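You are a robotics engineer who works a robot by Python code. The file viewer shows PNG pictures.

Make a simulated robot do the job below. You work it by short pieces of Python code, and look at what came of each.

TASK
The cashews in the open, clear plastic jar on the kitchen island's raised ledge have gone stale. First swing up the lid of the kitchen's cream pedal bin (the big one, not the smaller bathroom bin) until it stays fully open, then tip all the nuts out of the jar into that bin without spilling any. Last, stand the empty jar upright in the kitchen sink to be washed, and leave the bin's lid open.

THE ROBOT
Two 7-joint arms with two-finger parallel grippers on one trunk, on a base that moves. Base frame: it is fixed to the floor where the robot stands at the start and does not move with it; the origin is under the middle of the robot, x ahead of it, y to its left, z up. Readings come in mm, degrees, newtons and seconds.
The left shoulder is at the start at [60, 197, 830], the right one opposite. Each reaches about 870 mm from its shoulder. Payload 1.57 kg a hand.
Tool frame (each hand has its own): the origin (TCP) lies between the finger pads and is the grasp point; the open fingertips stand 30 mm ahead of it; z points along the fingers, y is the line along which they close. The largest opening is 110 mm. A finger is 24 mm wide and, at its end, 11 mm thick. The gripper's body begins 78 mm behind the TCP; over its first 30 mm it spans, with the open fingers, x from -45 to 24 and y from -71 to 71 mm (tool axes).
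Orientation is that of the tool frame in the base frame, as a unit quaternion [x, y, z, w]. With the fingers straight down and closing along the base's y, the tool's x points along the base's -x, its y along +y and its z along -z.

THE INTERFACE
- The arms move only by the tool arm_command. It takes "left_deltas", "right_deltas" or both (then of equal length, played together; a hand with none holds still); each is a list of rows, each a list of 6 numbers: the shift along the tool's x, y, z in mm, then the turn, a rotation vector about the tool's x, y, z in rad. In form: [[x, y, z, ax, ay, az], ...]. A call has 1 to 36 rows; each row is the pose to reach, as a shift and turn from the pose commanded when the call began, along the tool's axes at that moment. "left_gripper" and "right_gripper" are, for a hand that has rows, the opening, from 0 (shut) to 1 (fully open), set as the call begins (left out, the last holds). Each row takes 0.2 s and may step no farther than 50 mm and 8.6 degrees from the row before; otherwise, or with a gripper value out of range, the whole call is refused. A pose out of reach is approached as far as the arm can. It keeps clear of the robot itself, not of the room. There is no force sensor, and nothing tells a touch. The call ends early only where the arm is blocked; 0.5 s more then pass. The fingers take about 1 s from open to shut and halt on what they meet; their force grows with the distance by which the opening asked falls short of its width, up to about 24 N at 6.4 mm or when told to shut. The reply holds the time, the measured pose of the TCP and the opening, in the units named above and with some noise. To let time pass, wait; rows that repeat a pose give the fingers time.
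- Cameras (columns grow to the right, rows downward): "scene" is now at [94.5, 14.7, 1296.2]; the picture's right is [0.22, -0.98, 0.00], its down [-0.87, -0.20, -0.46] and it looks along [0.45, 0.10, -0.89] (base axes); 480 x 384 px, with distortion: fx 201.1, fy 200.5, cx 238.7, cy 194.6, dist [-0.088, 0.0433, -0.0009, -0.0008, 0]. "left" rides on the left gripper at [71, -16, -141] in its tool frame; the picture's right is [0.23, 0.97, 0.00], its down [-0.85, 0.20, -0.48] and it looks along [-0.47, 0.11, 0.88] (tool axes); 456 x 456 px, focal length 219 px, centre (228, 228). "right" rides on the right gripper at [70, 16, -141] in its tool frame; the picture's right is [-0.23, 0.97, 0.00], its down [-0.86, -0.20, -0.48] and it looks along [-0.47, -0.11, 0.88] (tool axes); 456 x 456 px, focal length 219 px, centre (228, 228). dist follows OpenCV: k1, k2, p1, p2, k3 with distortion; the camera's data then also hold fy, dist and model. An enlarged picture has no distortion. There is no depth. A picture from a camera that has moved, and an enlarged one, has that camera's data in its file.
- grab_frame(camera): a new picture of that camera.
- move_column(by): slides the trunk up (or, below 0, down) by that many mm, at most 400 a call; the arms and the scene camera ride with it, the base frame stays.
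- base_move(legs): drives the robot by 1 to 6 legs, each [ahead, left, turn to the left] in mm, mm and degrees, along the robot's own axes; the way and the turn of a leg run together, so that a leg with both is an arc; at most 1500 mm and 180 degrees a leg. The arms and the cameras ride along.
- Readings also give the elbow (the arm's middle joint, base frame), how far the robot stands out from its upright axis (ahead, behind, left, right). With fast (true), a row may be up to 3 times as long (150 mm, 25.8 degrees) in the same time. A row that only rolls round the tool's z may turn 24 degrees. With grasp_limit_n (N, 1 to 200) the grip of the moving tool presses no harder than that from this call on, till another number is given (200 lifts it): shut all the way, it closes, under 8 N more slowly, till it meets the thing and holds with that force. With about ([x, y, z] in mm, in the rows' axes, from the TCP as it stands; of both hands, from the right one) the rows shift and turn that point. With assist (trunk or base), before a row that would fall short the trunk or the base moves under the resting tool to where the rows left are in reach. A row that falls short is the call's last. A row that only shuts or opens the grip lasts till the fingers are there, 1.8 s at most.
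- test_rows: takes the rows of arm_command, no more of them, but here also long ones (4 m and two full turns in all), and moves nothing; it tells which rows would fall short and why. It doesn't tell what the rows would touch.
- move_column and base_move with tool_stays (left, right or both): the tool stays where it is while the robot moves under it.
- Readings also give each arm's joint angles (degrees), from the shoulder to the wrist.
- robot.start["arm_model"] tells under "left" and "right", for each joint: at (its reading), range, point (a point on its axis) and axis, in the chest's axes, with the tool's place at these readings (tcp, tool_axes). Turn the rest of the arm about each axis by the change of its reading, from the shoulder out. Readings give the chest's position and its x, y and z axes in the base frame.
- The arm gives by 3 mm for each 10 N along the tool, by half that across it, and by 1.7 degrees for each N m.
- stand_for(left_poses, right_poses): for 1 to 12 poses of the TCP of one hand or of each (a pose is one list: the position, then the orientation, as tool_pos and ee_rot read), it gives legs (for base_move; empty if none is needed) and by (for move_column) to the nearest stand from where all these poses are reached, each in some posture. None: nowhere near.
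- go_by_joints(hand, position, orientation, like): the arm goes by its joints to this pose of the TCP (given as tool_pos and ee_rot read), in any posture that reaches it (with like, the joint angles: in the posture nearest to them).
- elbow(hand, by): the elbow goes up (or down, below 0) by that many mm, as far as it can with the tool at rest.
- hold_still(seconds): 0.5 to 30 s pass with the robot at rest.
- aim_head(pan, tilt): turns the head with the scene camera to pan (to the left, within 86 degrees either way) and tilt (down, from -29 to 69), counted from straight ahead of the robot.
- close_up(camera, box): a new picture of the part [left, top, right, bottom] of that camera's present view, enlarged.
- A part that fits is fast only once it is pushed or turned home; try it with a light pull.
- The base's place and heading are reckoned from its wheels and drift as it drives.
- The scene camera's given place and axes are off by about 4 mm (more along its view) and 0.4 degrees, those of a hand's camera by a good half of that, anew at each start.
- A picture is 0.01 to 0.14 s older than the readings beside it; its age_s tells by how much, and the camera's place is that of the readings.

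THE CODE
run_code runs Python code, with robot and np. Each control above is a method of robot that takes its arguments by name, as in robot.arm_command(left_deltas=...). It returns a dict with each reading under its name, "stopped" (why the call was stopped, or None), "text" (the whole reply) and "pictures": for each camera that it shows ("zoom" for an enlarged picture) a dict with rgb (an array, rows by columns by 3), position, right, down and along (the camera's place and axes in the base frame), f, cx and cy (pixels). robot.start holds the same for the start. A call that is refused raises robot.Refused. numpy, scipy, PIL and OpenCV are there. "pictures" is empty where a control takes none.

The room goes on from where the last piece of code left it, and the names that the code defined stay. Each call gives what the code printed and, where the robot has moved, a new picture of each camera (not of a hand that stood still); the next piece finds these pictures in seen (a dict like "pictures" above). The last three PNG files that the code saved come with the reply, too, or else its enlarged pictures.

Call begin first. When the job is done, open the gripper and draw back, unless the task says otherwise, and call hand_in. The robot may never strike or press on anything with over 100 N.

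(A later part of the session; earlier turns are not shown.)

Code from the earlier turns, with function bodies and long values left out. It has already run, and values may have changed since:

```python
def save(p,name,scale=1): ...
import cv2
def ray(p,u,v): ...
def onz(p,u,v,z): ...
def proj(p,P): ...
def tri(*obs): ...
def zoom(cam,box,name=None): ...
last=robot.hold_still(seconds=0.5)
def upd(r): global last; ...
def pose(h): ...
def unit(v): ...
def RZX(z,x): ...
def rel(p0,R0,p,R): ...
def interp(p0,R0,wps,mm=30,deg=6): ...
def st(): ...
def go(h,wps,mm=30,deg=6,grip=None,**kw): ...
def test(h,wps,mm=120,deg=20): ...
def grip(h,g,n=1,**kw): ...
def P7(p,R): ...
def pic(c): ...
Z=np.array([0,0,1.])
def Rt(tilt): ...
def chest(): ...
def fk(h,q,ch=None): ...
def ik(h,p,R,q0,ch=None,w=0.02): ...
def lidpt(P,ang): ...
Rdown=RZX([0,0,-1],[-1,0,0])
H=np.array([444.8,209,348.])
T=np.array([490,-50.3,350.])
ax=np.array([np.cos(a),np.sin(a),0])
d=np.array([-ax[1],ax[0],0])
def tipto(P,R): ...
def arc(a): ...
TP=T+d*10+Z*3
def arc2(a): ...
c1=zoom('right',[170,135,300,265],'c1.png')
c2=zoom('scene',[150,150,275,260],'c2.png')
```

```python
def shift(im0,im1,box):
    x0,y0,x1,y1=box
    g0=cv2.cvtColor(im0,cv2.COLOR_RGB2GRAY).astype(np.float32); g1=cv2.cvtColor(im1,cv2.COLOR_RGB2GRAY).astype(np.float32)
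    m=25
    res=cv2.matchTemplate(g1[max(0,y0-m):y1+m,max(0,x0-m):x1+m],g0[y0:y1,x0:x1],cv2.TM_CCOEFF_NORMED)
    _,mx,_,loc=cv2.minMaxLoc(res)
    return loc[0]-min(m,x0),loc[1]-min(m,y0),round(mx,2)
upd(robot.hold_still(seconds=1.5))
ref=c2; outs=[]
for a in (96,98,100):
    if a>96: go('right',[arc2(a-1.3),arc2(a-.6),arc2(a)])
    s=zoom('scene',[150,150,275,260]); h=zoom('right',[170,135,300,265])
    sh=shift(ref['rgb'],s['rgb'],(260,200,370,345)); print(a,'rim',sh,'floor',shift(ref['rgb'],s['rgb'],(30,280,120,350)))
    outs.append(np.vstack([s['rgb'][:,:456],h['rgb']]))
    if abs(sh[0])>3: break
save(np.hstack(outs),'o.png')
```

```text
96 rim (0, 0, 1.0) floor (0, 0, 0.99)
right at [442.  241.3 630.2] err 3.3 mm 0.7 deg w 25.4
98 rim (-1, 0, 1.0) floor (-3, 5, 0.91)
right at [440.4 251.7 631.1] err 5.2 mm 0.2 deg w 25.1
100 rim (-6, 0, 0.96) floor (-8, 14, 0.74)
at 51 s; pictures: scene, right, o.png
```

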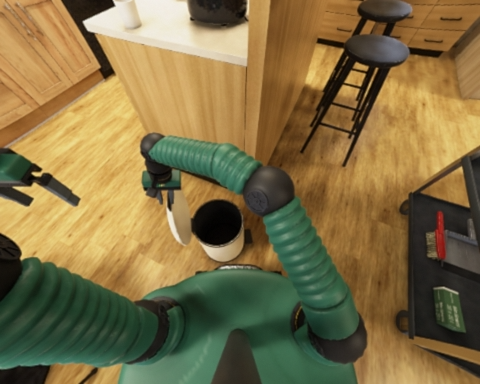

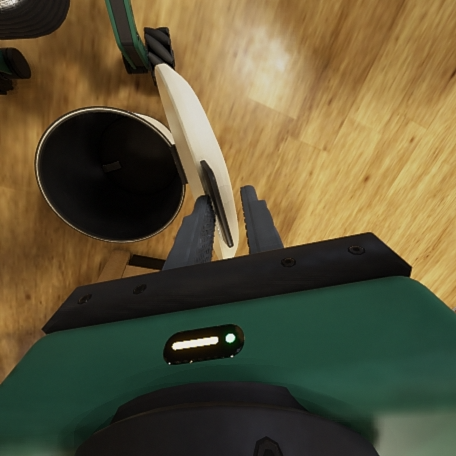

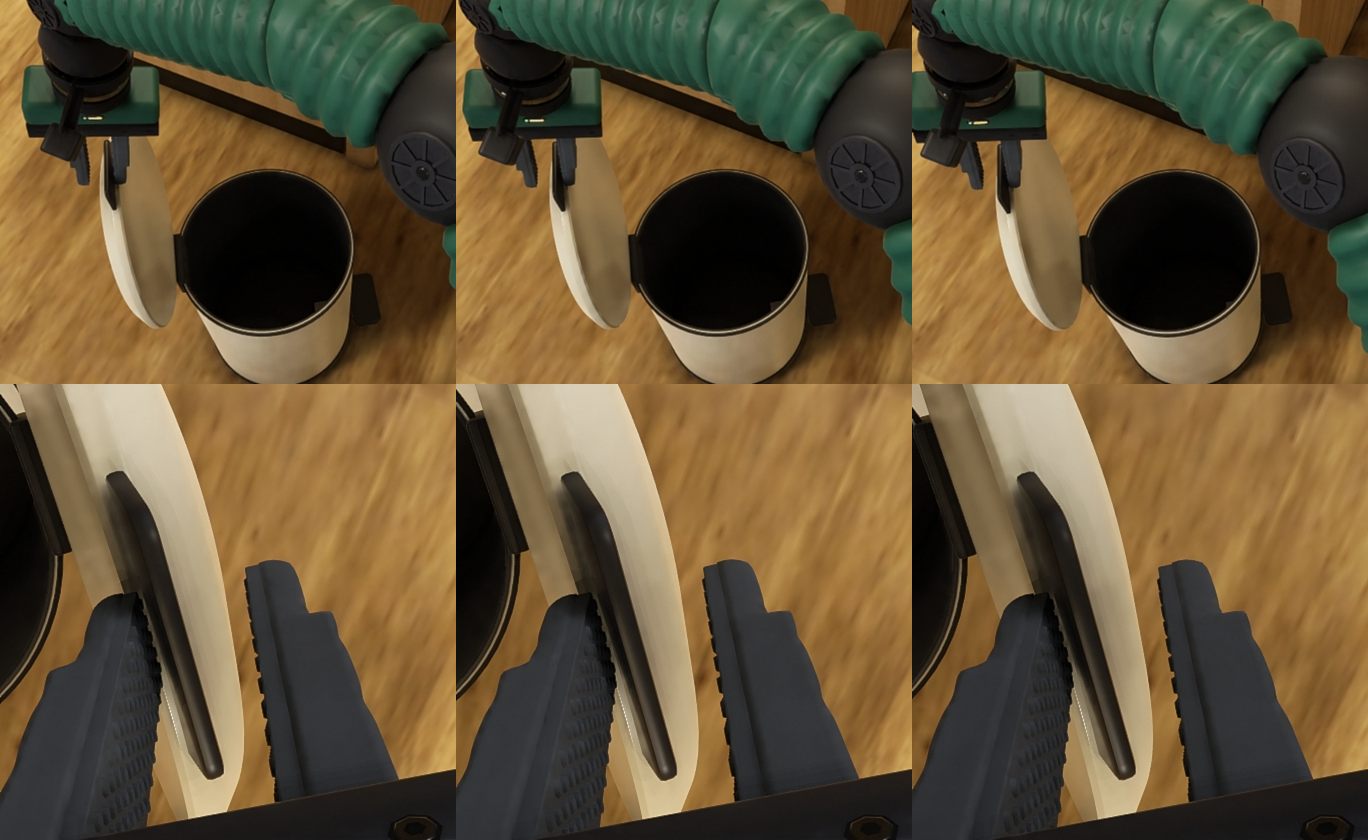

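```python
go('right',[arc2(a) for a in np.arange(99.5,94.4,-.5)])
upd(robot.hold_still(seconds=1))
s=zoom('scene',[150,150,275,260]); h=zoom('right',[170,135,300,265])
print('rim',shift(ref['rgb'],s['rgb'],(260,200,370,345)),'lid',shift(ref['rgb'],s['rgb'],(105,230,170,335)))
save(np.vstack([s['rgb'][:,:456],h['rgb']]),'o.png')
```

```text
right at [442.3 230.9 630. ] err 4.2 mm 0.5 deg w 23.2
rim (0, 0, 1.0) lid (1, 0, 1.0)
at 54 s; pictures: scene, right, o.png
```

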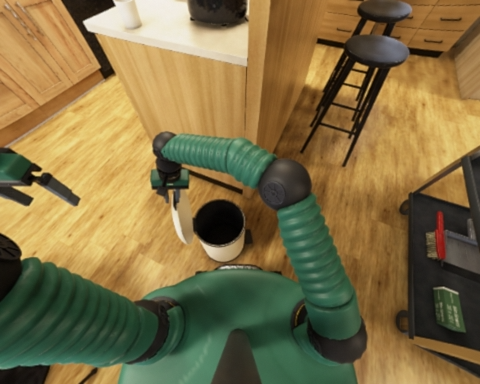

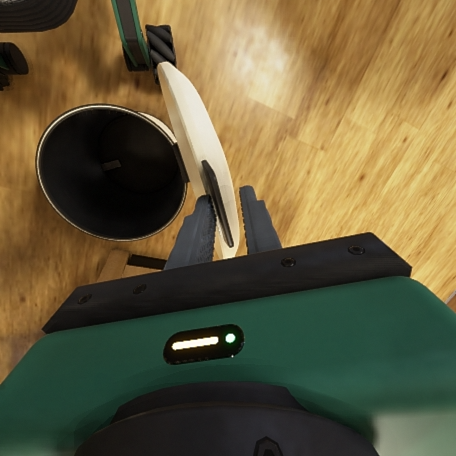

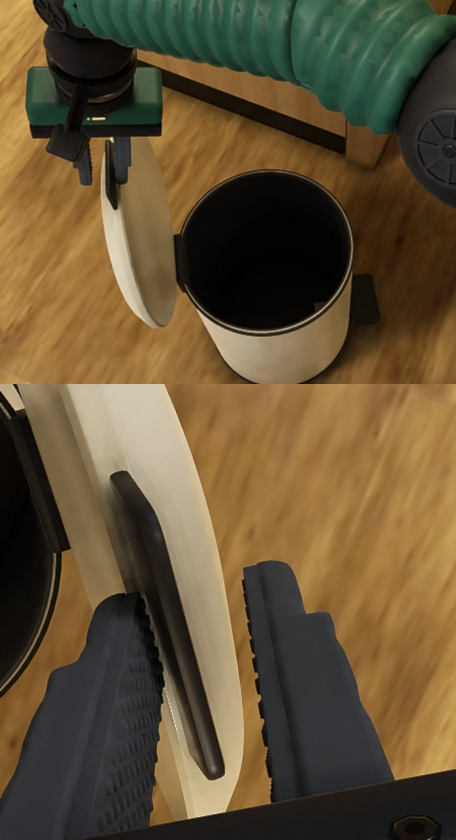

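```python
grip('right',0.55,n=4)
upd(robot.hold_still(seconds=2))
s=zoom('scene',[150,150,275,260]); h=zoom('right',[170,135,300,265])
print('rim',shift(ref['rgb'],s['rgb'],(260,200,370,345)),'lid',shift(ref['rgb'],s['rgb'],(105,230,170,335)))
save(np.vstack([s['rgb'][:,:456],h['rgb']]),'o.png')
```

```text
width 59.1
rim (0, 0, 0.99) lid (15, 4, 0.85)
at 58 s; pictures: scene, right, o.png
```

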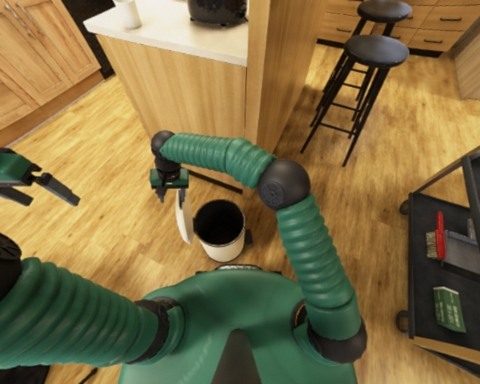

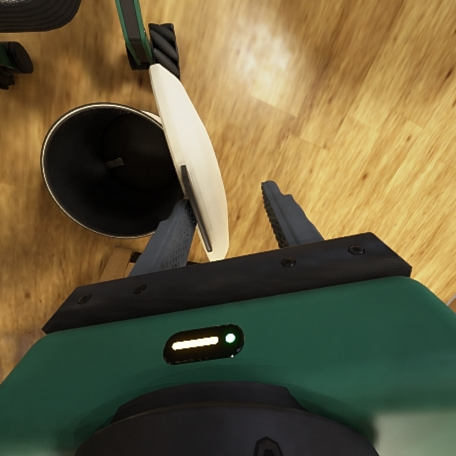

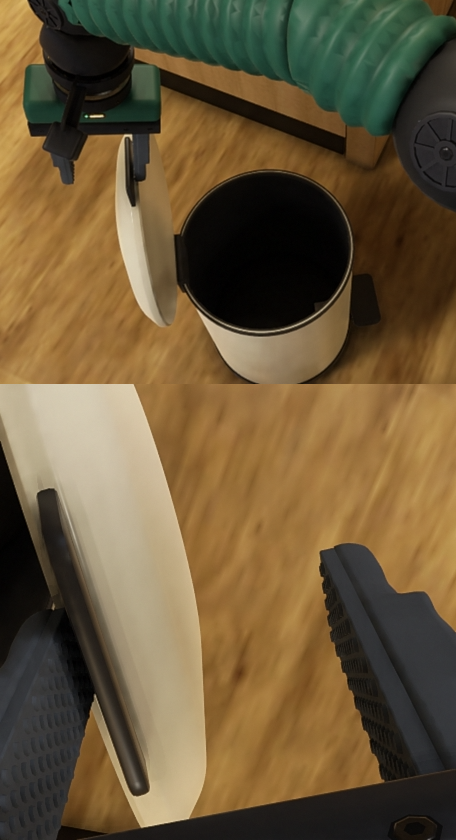

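```python
s2=zoom('scene',[160,178,205,214],'s2.png')
l2=zoom('left',[20,130,120,230],'l2.png')
save(h,'h.png')
p,R=pose('right')
for y in (-29.5,-40.5): 
    t=p+R.apply([0,y,30]); v=t-H; print('inner tip',t,'radius',np.hypot(v@d,v[2]),'ang',np.degrees(np.arctan2(v[2],-v@d)))
print('tab edge radius',np.linalg.norm((T-H)-ax*((T-H)@ax)))
```

```text
inner tip [448.483 207.086 599.666] radius 251.67817054055834 ang 89.43458465582428
inner tip [450.28  196.494 597.304] radius 249.65435415528933 ang 86.96301983071345
tab edge radius 263.2037787629472
at 58 s; pictures: s2.png, l2.png, h.png
```

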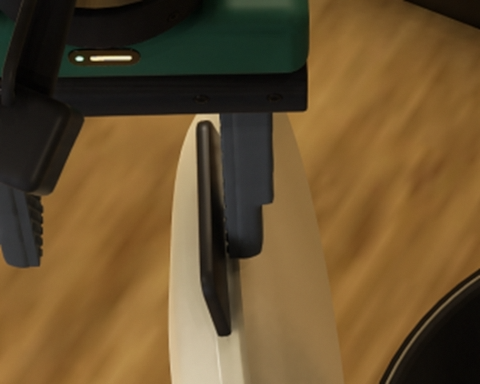

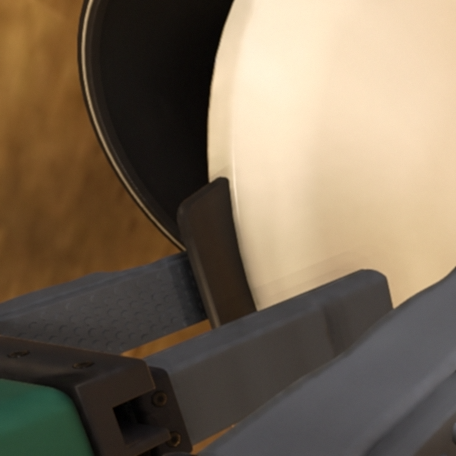

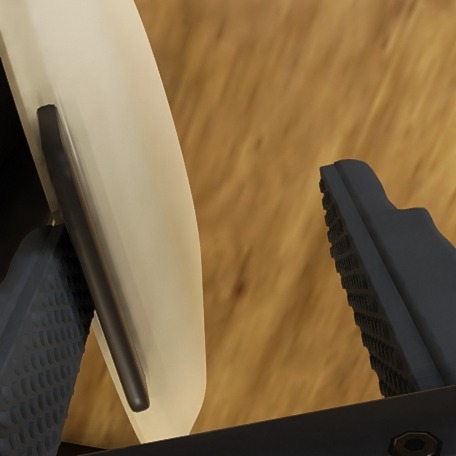

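```python
def pol(t): v=t-H; return 'r %.1f ang %.1f ax %.1f'%(np.hypot(v@d,v[2]),np.degrees(np.arctan2(v[2],-v@d)),v@ax)
for n,o in dict(outer_near=[(h,53,162),(s2,208,285),(l2,181,210)],base_near=[(h,46,106),(s2,224,334),(l2,222,178)],outer_far=[(h,140,405),(s2,205,123)]).items():
    X,e=tri(*o); print(n,X,e,pol(X))
X,e=tri((h,330,163),(s2,38,266),(l2,368,272)); print('outer fingertip',X,e,pol(X), pol(p+R.apply([10,30,30])))
r=upd(robot.arm_command(right_deltas=[list(R.inv().apply([0,0,k]))+[0,0,0] for k in (2,4,6,7)]))
upd(robot.hold_still(seconds=1.5)); print(pose('right')[0])
s=zoom('scene',[150,150,275,260]); h=zoom('right',[150,135,280,265])
print('rim',shift(ref['rgb'],s['rgb'],(260,200,370,345)),'lid',shift(ref['rgb'],s['rgb'],(105,230,170,335)))
save(np.vstack([s['rgb'][:,:456],h['rgb']]),'o.png')
```

```text
outer_near [412.913 204.213 616.97 ] [3.0, 4.3, 1.4] r 269.0 ang 90.1 ax -32.2
base_near [406.711 204.318 592.692] [2.3, 4.1, 1.9] r 244.7 ang 90.4 ax -38.3
outer_far [469.789 214.027 623.207] [2.7, 2.7] r 275.2 ang 90.2 ax 25.5
outer fingertip [423.528 265.238 610.079] [1.6, 4.1, 2.6] r 268.6 ang 102.7 ax -11.9 r 270.1 ang 101.9 ax -7.0
[445.2 230.4 634.3]
rim (0, 0, 1.0) lid (16, 5, 0.84)
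at 60 s; pictures: scene, o.png
```

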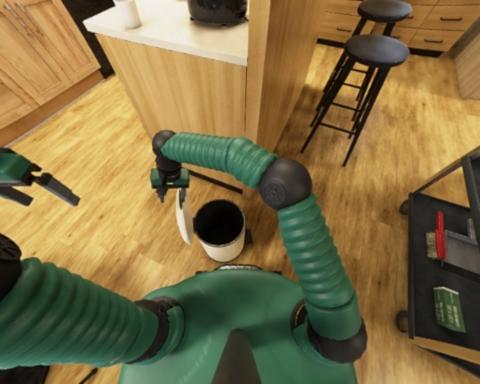

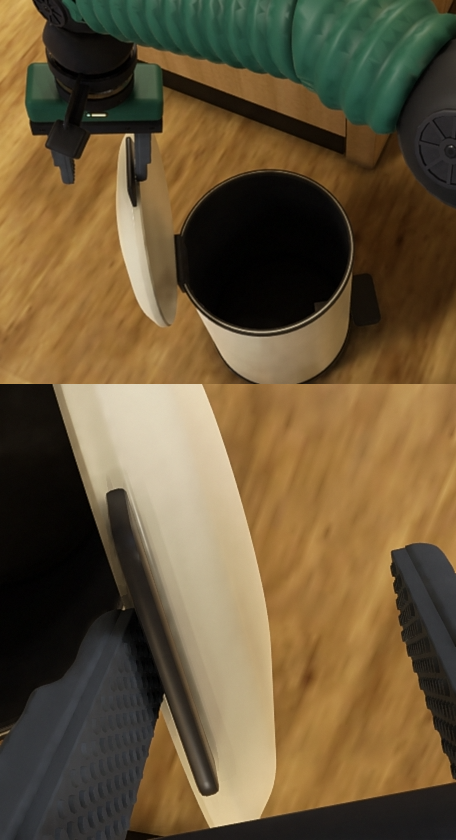

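```python
def nudge(h,v,n=4):
    p,R=pose(h); v=np.array(v,float)
    r=upd(robot.arm_command(**{h+'_deltas':[list(R.inv().apply(v*k/n))+[0,0,0] for k in range(1,n+1)]})); print('moved',pose(h)[0]-p,'to',pose(h)[0],'w',last[h+'_gripper_width']); return r
def look():
    global s,h
    s=zoom('scene',[150,150,275,260]); h=zoom('right',[150,135,280,265])
    print('rim',shift(ref['rgb'],s['rgb'],(260,200,370,345)),'lid',shift(ref['rgb'],s['rgb'],(105,230,170,335)))
    return np.vstack([s['rgb'][:,:456],h['rgb']])
nudge('right',[0,0,5]); upd(robot.hold_still(seconds=1)); o1=look()
nudge('right',-d*6); upd(robot.hold_still(seconds=1.5)); o2=look()
save(np.hstack([o1,o2]),'o.png')
```

```text
moved [-0.1  1.   0.2] to [445.1 231.4 634.5] w 60.1
rim (0, 0, 1.0) lid (15, 4, 0.85)
moved [ 0.5 -7.1 -0.3] to [445.3 223.5 634.6] w 60.1
rim (0, 0, 1.0) lid (20, 7, 0.8)
at 65 s; pictures: scene, right, o.png
```

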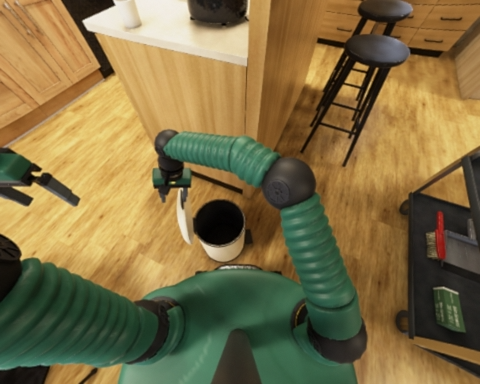

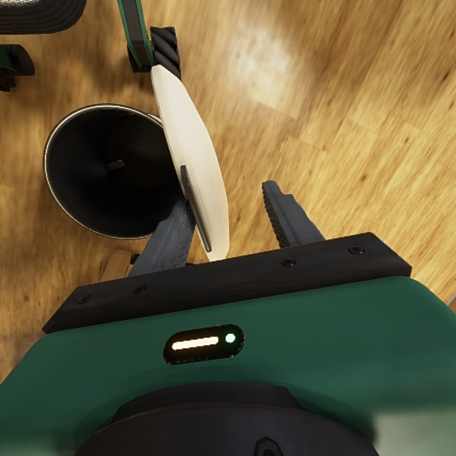

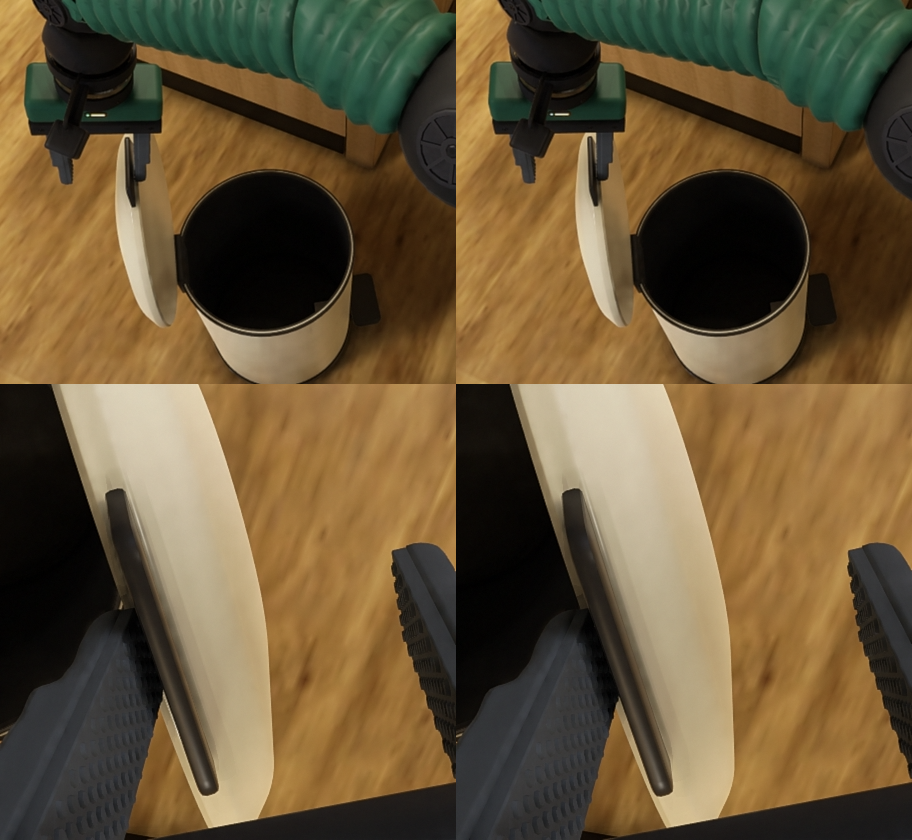

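```python
z0=pose('right')[0][2]
for i in range(6):
    nudge('right',[0,0,3],n=2)
    if pose('right')[0][2]-z0>2.0: break
print(last['text'])
o1=look(); save(o1,'o.png')
```

```text
moved [-0.4  0.2  0.2] to [444.9 223.6 634.8] w 60.2
moved [-1.4 -0.3  4. ] to [443.5 223.3 638.8] w 60.2
t: 66.1
left_tool_pos: [328.4, 468.1, 830.8]
left_ee_rot: [0.001, 1.0, -0.001, 0.0]
left_gripper_width: 109.9
left_joint angles: [29.2, 6.3, -17.7, 88.6, 1.9, 85.4, -46.9]
left_elbow: [115.8, 238.0, 1063.5]
right_tool_pos: [443.5, 223.3, 638.8]
right_ee_rot: [-0.083, 0.99, 0.114, -0.012]
right_gripper_width: 60.2
right_joint angles: [-20.0, 49.3, 41.6, 69.8, -22.4, 62.1, 47.6]
right_elbow: [291.9, -86.5, 944.1]
right joints allow a turn about the tool's z of: [60.0, -240.0]
trunk travel left (down, up): [-255.0, 735.0]
robot x, y, heading: [-0.5, 1.0, -0.3]
stands out: [507.0, 319.0, 539.0, 306.0]
chest position: [1.9, 1.5, 758.8]
chest axes: [[1.0, 0.0, -0.0018], [0.0, 1.0, -0.0019], [0.0018, 0.0019, 1.0]]
head pan, tilt: [0.1, 60.1]
rim (0, 0, 1.0) lid (19, 6, 0.81)
at 66 s; pictures: scene, right, o.png
```

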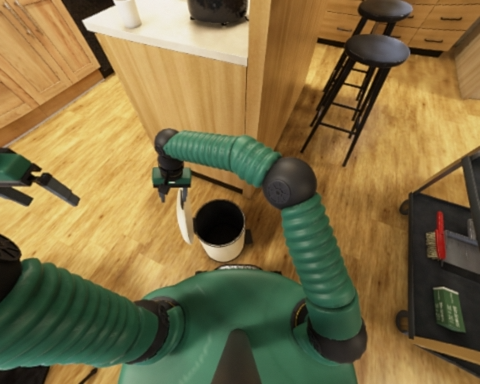

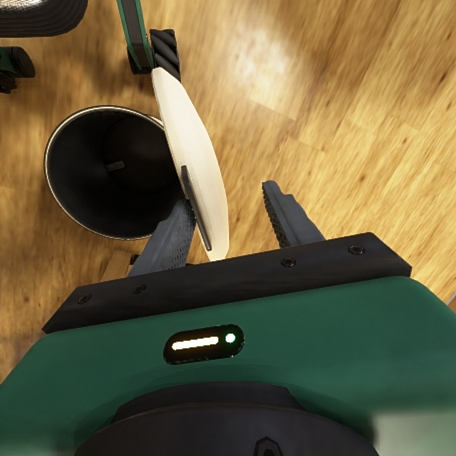

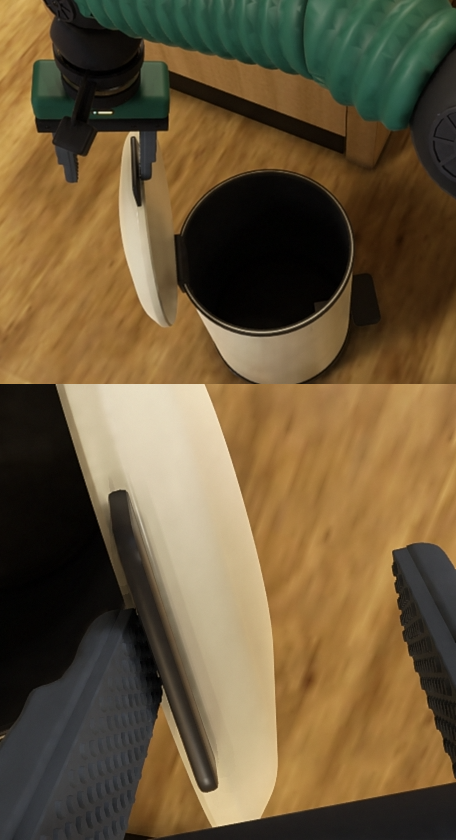

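```python
nudge('right',[0,0,2],n=2)
outs=[]
for stp in (14,10,7,5):
    nudge('right',d*stp,n=5); upd(robot.hold_still(seconds=0.7)); outs.append(look())
    p,R=pose('right'); print(pol(p+R.apply([0,-30,30])))
    if abs(shift(ref['rgb'],s['rgb'],(260,200,370,345))[0])>1: break
save(np.hstack(outs),'o.png')
```

```text
moved [0.8 2.4 0.4] to [444.3 225.7 639.2] w 60.2
moved [-2.6 12.8  0.2] to [441.7 238.5 639.4] w 60.2
rim (0, 0, 1.0) lid (9, 2, 0.91)
r 255.5 ang 91.6 ax 1.7
moved [-1.2  9.   1.5] to [440.6 247.4 640.9] w 60.2
rim (0, 0, 1.0) lid (-4, -1, 0.99)
r 257.6 ang 93.6 ax 2.0
moved [-0.8  7.3 -2. ] to [439.8 254.6 639.1] w 60.2
rim (0, 0, 1.0) lid (-4, -1, 0.99)
r 256.2 ang 95.2 ax 2.6
moved [1.  3.1 1.7] to [441.  257.6 640.9] w 61.5
rim (-1, 2, 0.99) lid (-7, -1, 0.98)
r 258.4 ang 95.8 ax 4.0
at 75 s; pictures: scene, right, o.png
```

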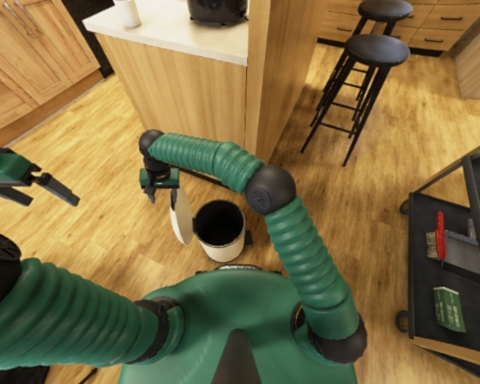

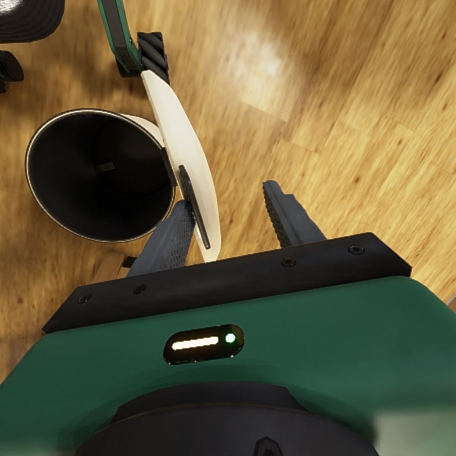

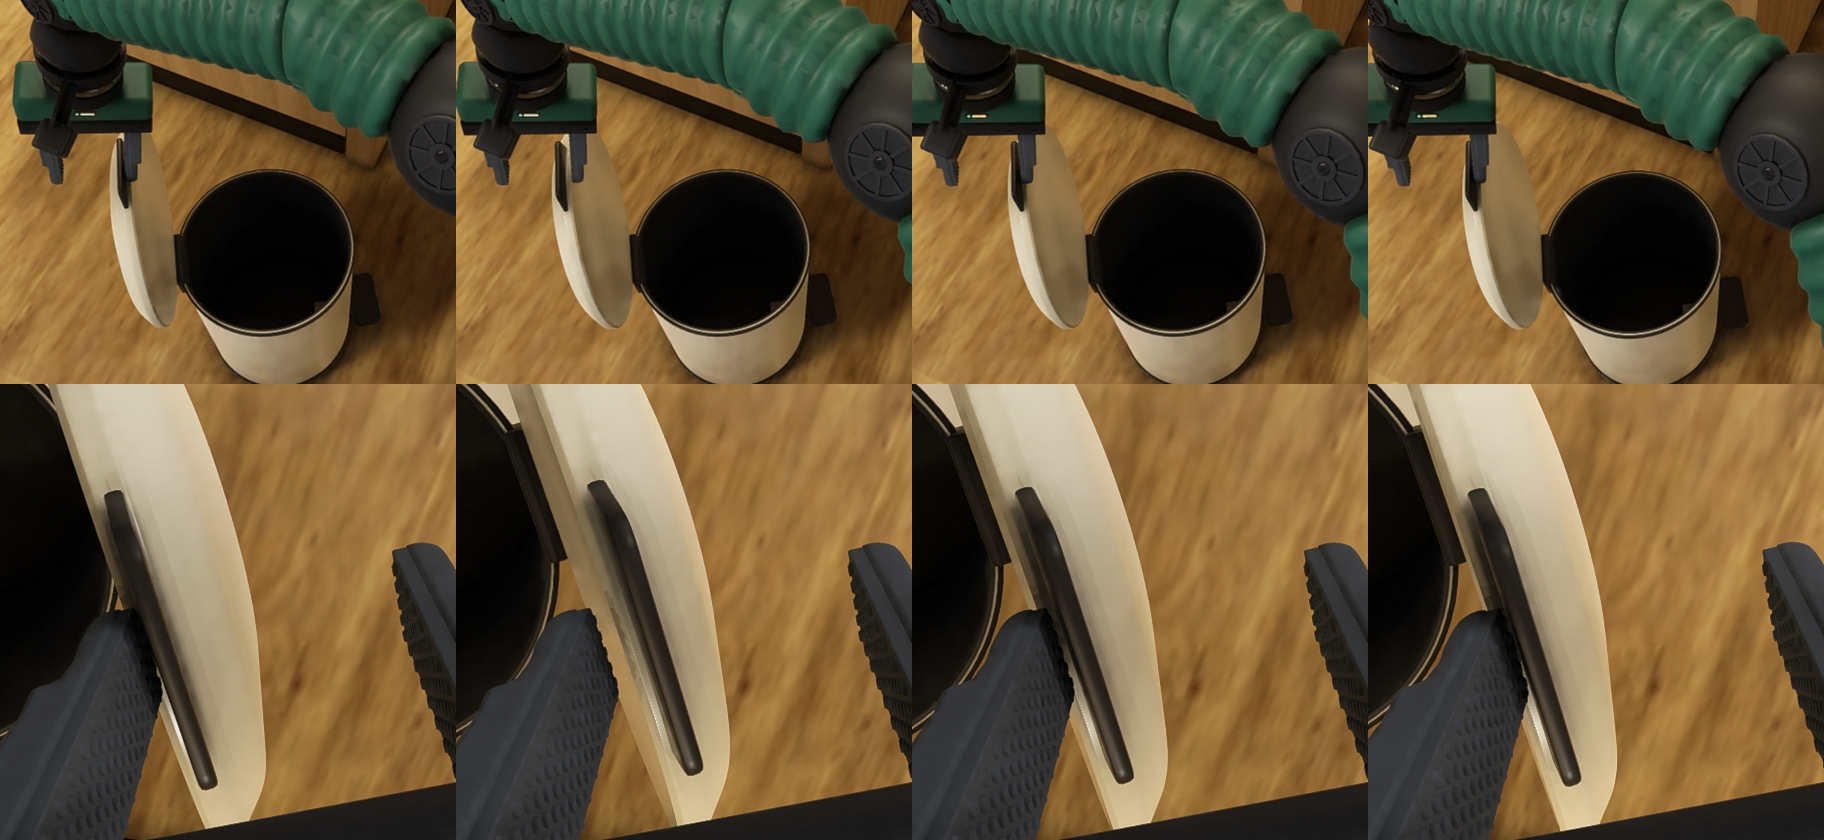

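```python
nudge('right',-d*6,n=4); nudge('right',-d*14+Z*3,n=4)
upd(robot.hold_still(seconds=1)); o1=look()
nudge('right',Z*80-d*10,n=6)
go('right',[([420,-150,850],Rdown)],mm=35)
upd(robot.hold_still(seconds=2)); o2=look()
save(np.hstack([o1,o2]),'o.png'); st()
binref=s
```

```text
moved [-1.  -4.5 -1. ] to [440.1 253.2 639.9] w 60.2
moved [  2.3 -14.1   1.1] to [442.4 239.1 641. ] w 60.2
rim (0, 2, 1.0) lid (-6, 0, 0.99)
moved [ 1.2 -9.5 83.3] to [443.6 229.9 724.4] w 60.2
right at [ 419.1 -149.5  847.8] err 2.4 mm 0.2 deg w 60.2
rim (0, 2, 0.99) lid (-7, -1, 0.98)
t 84.7; left_tool_pos [328.4, 467.9, 830.7]; left_ee_rot [0.001, 1.0, -0.001, 0.0]; left_gripper_width 109.9; left_joint angles [29.2, 6.5, -17.8, 88.5, 2.0, 85.4, -47.0]; left_elbow [115.3, 239.0, 1066.2]
right_tool_pos [419.1, -149.1, 847.8]; right_ee_rot [0.0, 1.0, 0.001, -0.001]; right_gripper_width 60.2; right_joint angles [25.7, 3.4, 35.0, 89.3, -1.8, 87.9, 9.3]; right_elbow [112.3, -196.9, 1068.0]
robot x, y, heading [-0.5, 1.0, -0.3]; stands out [464.0, 319.0, 539.0, 306.0]; chest position [1.6, 0.7, 758.7];
at 85 s; pictures: scene, right, o.png
```

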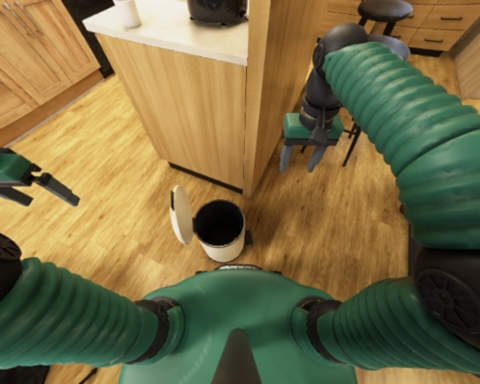

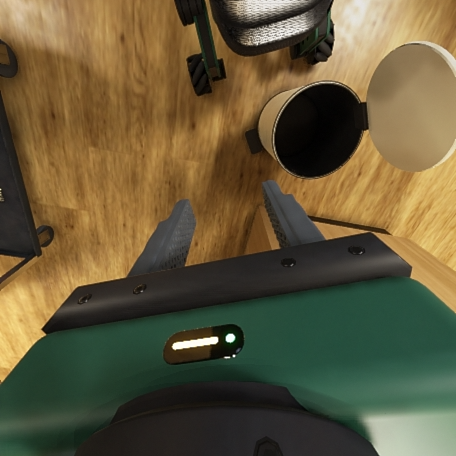

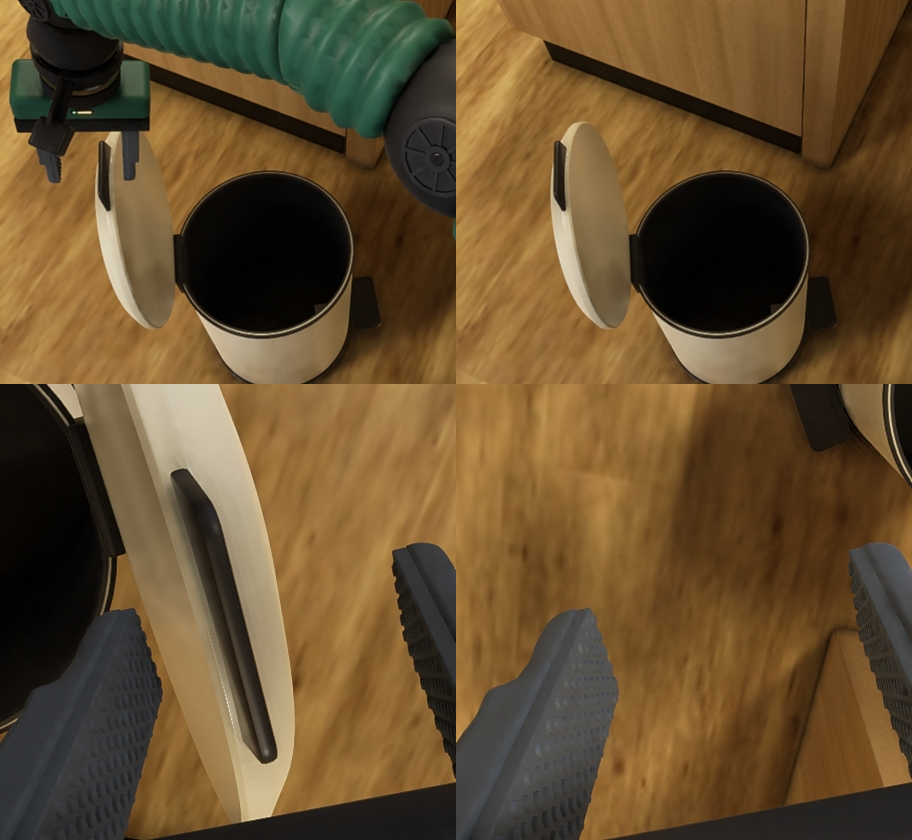

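```python
go('left',[([330,250,760],Rdown)],mm=40,grip=1)
go('right',[([330,-250,760],Rdown)],mm=40,grip=1)
upd(robot.move_column(by=380)); st()
def scan(pts):
    out=[]
    for pan,tilt in pts:
        r=upd(robot.aim_head(pan=pan,tilt=tilt)); out.append(r['pictures']['scene'] if r['pictures'] else pic('scene'))
    return out
def topmap(vs,xr,yr,z=0,res=4,name='map.png',marks=()):
    xs=np.arange(xr[1],xr[0],-res); ys=np.arange(yr[1],yr[0],-res)
    X,Y=np.meshgrid(xs,ys,indexing='ij'); P=np.c_[X.ravel(),Y.ravel(),np.full(X.size,z)].astype(float)
    best=np.full(X.shape,0.55); img=np.zeros(X.shape+(3,),np.uint8)
    for v in vs:
        D=P-v['position']; c=(D@v['along'])/np.linalg.norm(D,axis=1)
        uv=proj(v,P); hh,ww=v['rgb'].shape[:2]
        ok=((uv[:,0]>0)&(uv[:,0]<ww-1)&(uv[:,1]>0)&(uv[:,1]<hh-1)).reshape(X.shape)&(c.reshape(X.shape)>best)
        im=cv2.remap(v['rgb'],uv[:,0].reshape(X.shape).astype(np.float32),uv[:,1].reshape(X.shape).astype(np.float32),cv2.INTER_LINEAR)
        img[ok]=im[ok]; best[ok]=c.reshape(X.shape)[ok]
    for x in np.arange(np.ceil(xr[0]/500)*500,xr[1],500):
        r=int((xr[1]-x)/res); cv2.line(img,(0,r),(img.shape[1],r),(0,255,255),1); cv2.putText(img,'x%d'%x,(2,r-3),0,.45,(255,255,255),1)
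    for y in np.arange(np.ceil(yr[0]/500)*500,yr[1],500):
        c=int((yr[1]-y)/res); cv2.line(img,(c,0),(c,img.shape[0]),(0,255,255),1); cv2.putText(img,'y%d'%y,(c+2,12),0,.45,(255,255,255),1)
    for x,y,rr in marks: cv2.circle(img,(int((yr[1]-y)/res),int((xr[1]-x)/res)),int(rr/res),(255,0,0),1)
    save(img,name)
V=scan([(80,45),(40,35),(0,45),(-80,50),(-40,35)])
topmap(V,(-1200,3600),(-2600,2800),res=5)
save(np.hstack([V[1]['rgb'],V[4]['rgb']]),'o.png',2)
```

```text
left at [332.8 251.1 758.7] err 3.3 mm 0.1 deg w 109.9
right at [ 329.3 -249.9  763. ] err 3.1 mm 0.3 deg w 110.1
t 93.2; left_tool_pos [332.9, 250.2, 1137.8]; left_ee_rot [0.001, 1.0, 0.0, 0.0]; left_gripper_width 109.9; left_joint angles [14.3, -11.4, 2.7, 120.4, 0.6, 71.1, -11.9]; left_elbow [33.5, 189.1, 1449.6]
right_tool_pos [331.2, -249.1, 1141.4]; right_ee_rot [-0.001, 1.0, -0.001, 0.003]; right_gripper_width 110.1; right_joint angles [33.3, -13.4, 18.9, 120.6, 4.4, 71.8, -16.3]; right_elbow [34.6, -168.0, 1445.9]
robot x, y, heading [-0.5, 1.0, -0.3]; stands out [378.0, 319.0, 322.0, 321.0]; chest position [1.7, 0.4, 1137.3];
at 102 s; pictures: scene, right, left, map.png, o.png
```

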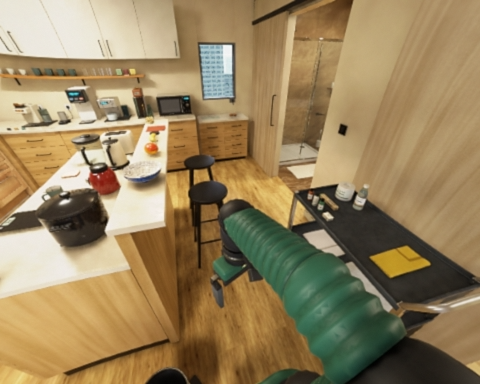

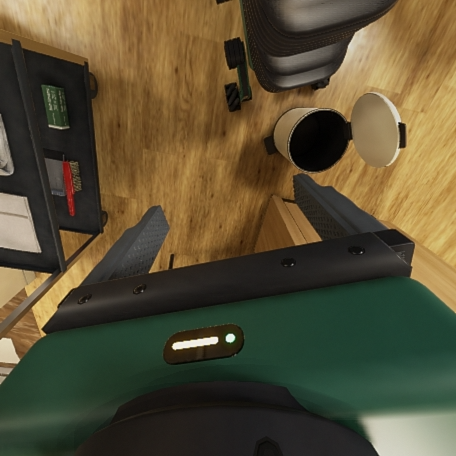

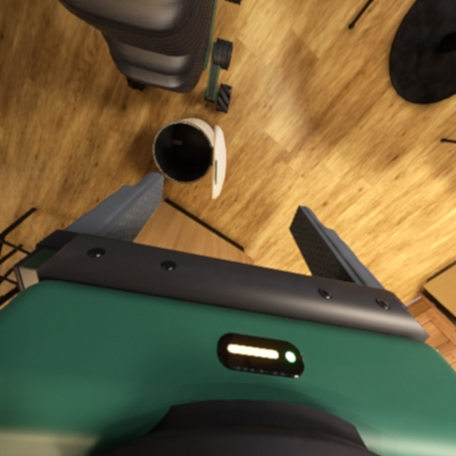

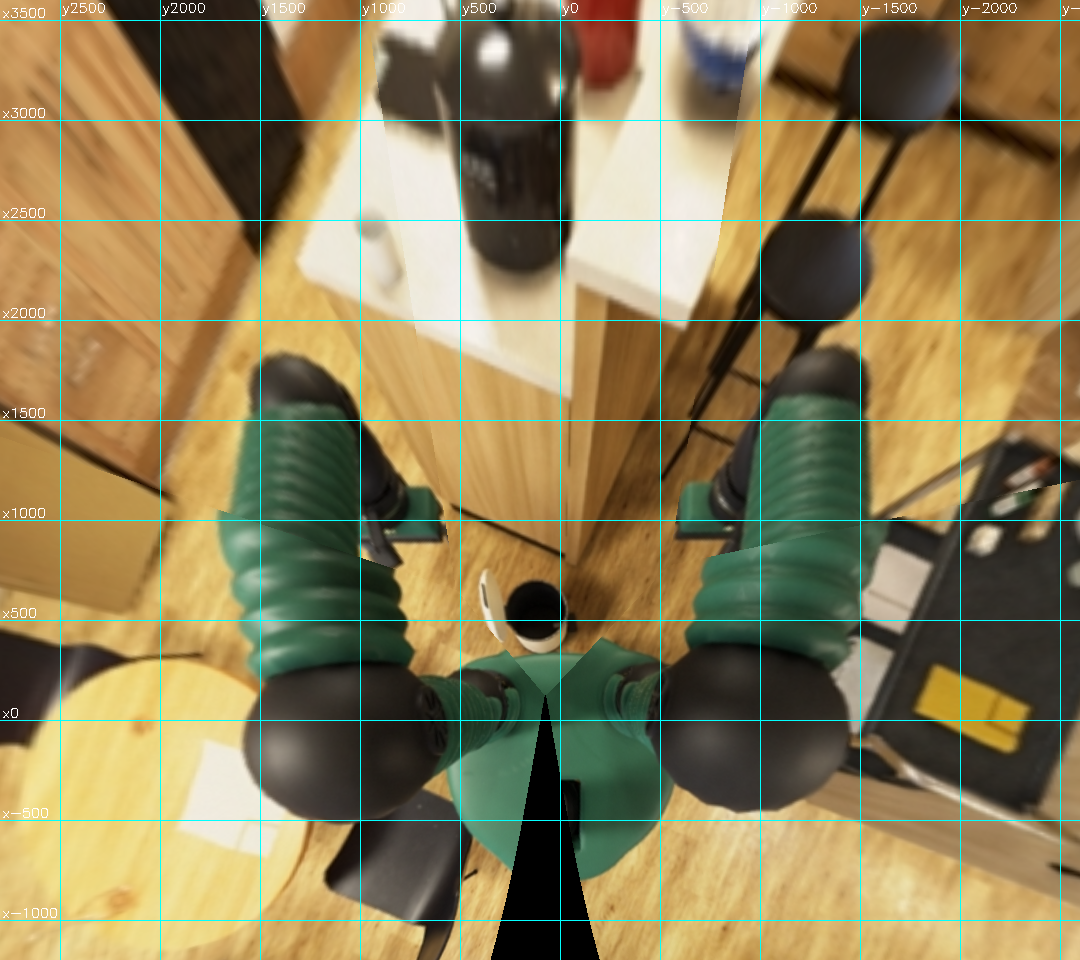

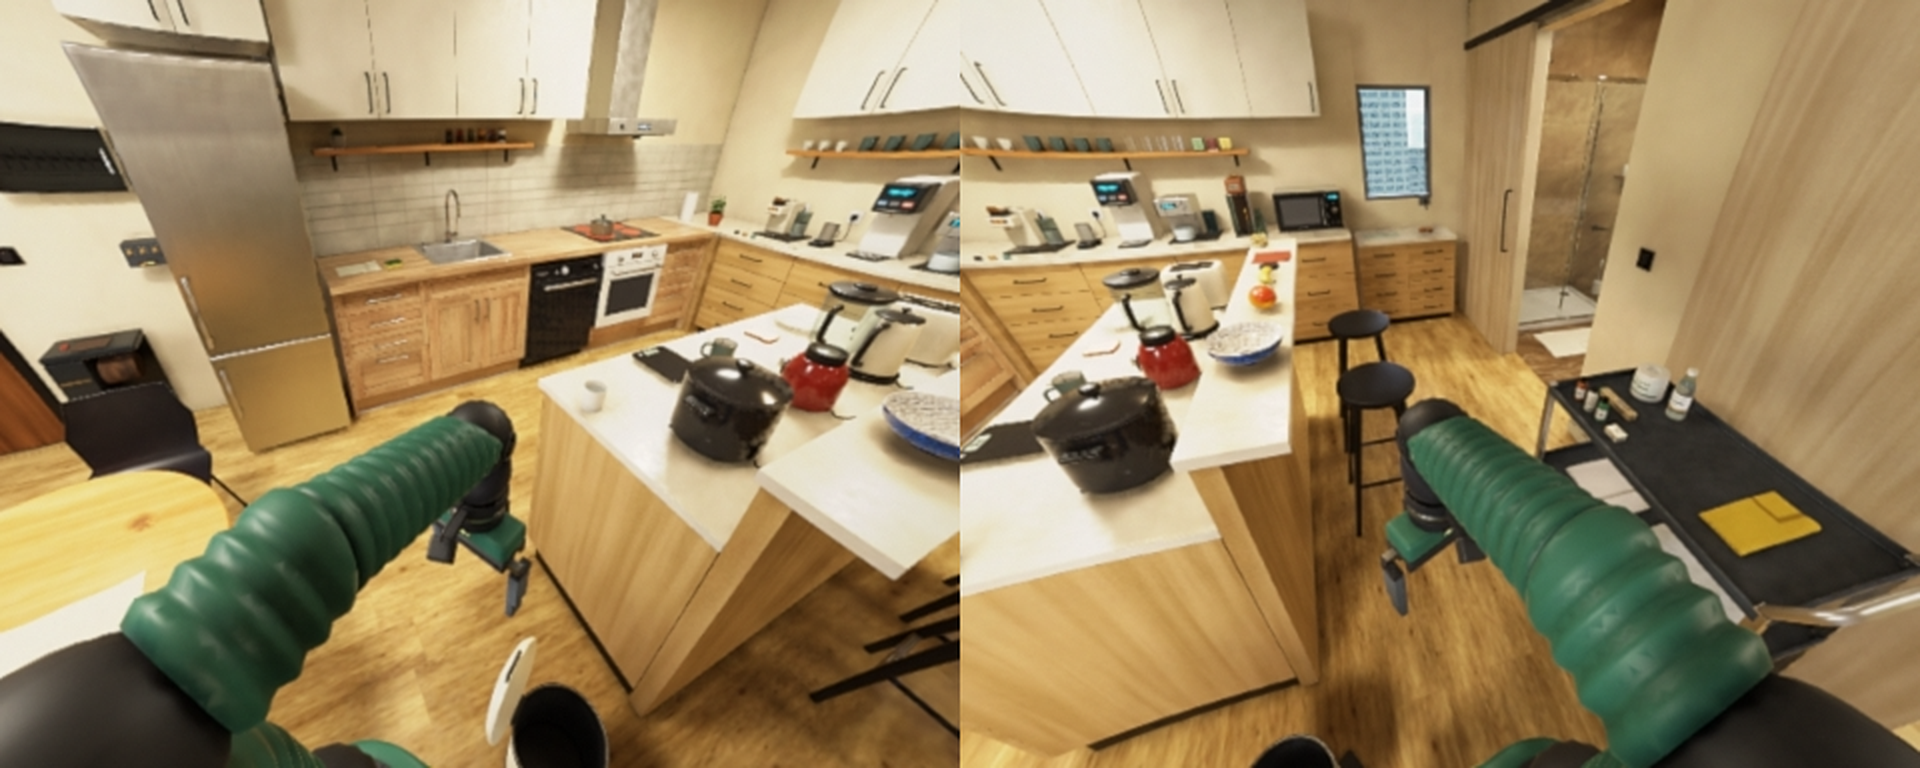

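```python
rr=seen['right']
print('cart wheels',onz(rr,92,85,30),onz(rr,103,218,30),'stool foot',onz(rr,172,255,0))
cz=last['chest position'][2]
Rf=RZX([0.5,0,-0.866],[-1,0,0])
test('right',[([380,-200,cz-330],Rdown)])
go('right',[([330,-200,cz-300],Rdown)],mm=40)
go('left',[([330,200,cz-300],Rdown)],mm=40)
st()
V=scan([(80,45),(40,35),(0,45),(-85,45),(-45,35)])
topmap(V,(-1200,3600),(-2600,2800),res=5)
save(np.hstack([V[3]['rgb'],V[4]['rgb']]),'o.png',2)
```

```text
cart wheels [  21.998 -853.192   30.   ] [  683.032 -1153.594    30.   ] stool foot [1074.185 -839.006    0.   ]
3 rows: every row is in reach
right at [ 328.  -201.3  839.7] err 3.3 mm 0.4 deg w 110.1
left at [330.  202.2 837.2] err 2.2 mm 0.5 deg w 109.9
t 105.6; left_tool_pos [330.0, 202.2, 837.2]; left_ee_rot [-0.004, 1.0, 0.001, 0.0]; left_gripper_width 109.9; left_joint angles [2.3, 31.5, 1.6, 141.0, -6.9, 7.4, 6.3]; left_elbow [252.7, 202.6, 1387.0]
right_tool_pos [328.7, -200.4, 839.3]; right_ee_rot [0.0, 1.0, -0.003, -0.002]; right_gripper_width 110.1; right_joint angles [7.1, 31.1, 6.7, 141.5, -25.7, 8.5, 23.9]; right_elbow [250.6, -216.2, 1386.0]
robot x, y, heading [-0.5, 1.0, -0.3]; stands out [379.0, 319.0, 304.0, 306.0]; chest position [3.2, 0.1, 1136.4];
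at 114 s; pictures: scene, right, left, map.png, o.png
```

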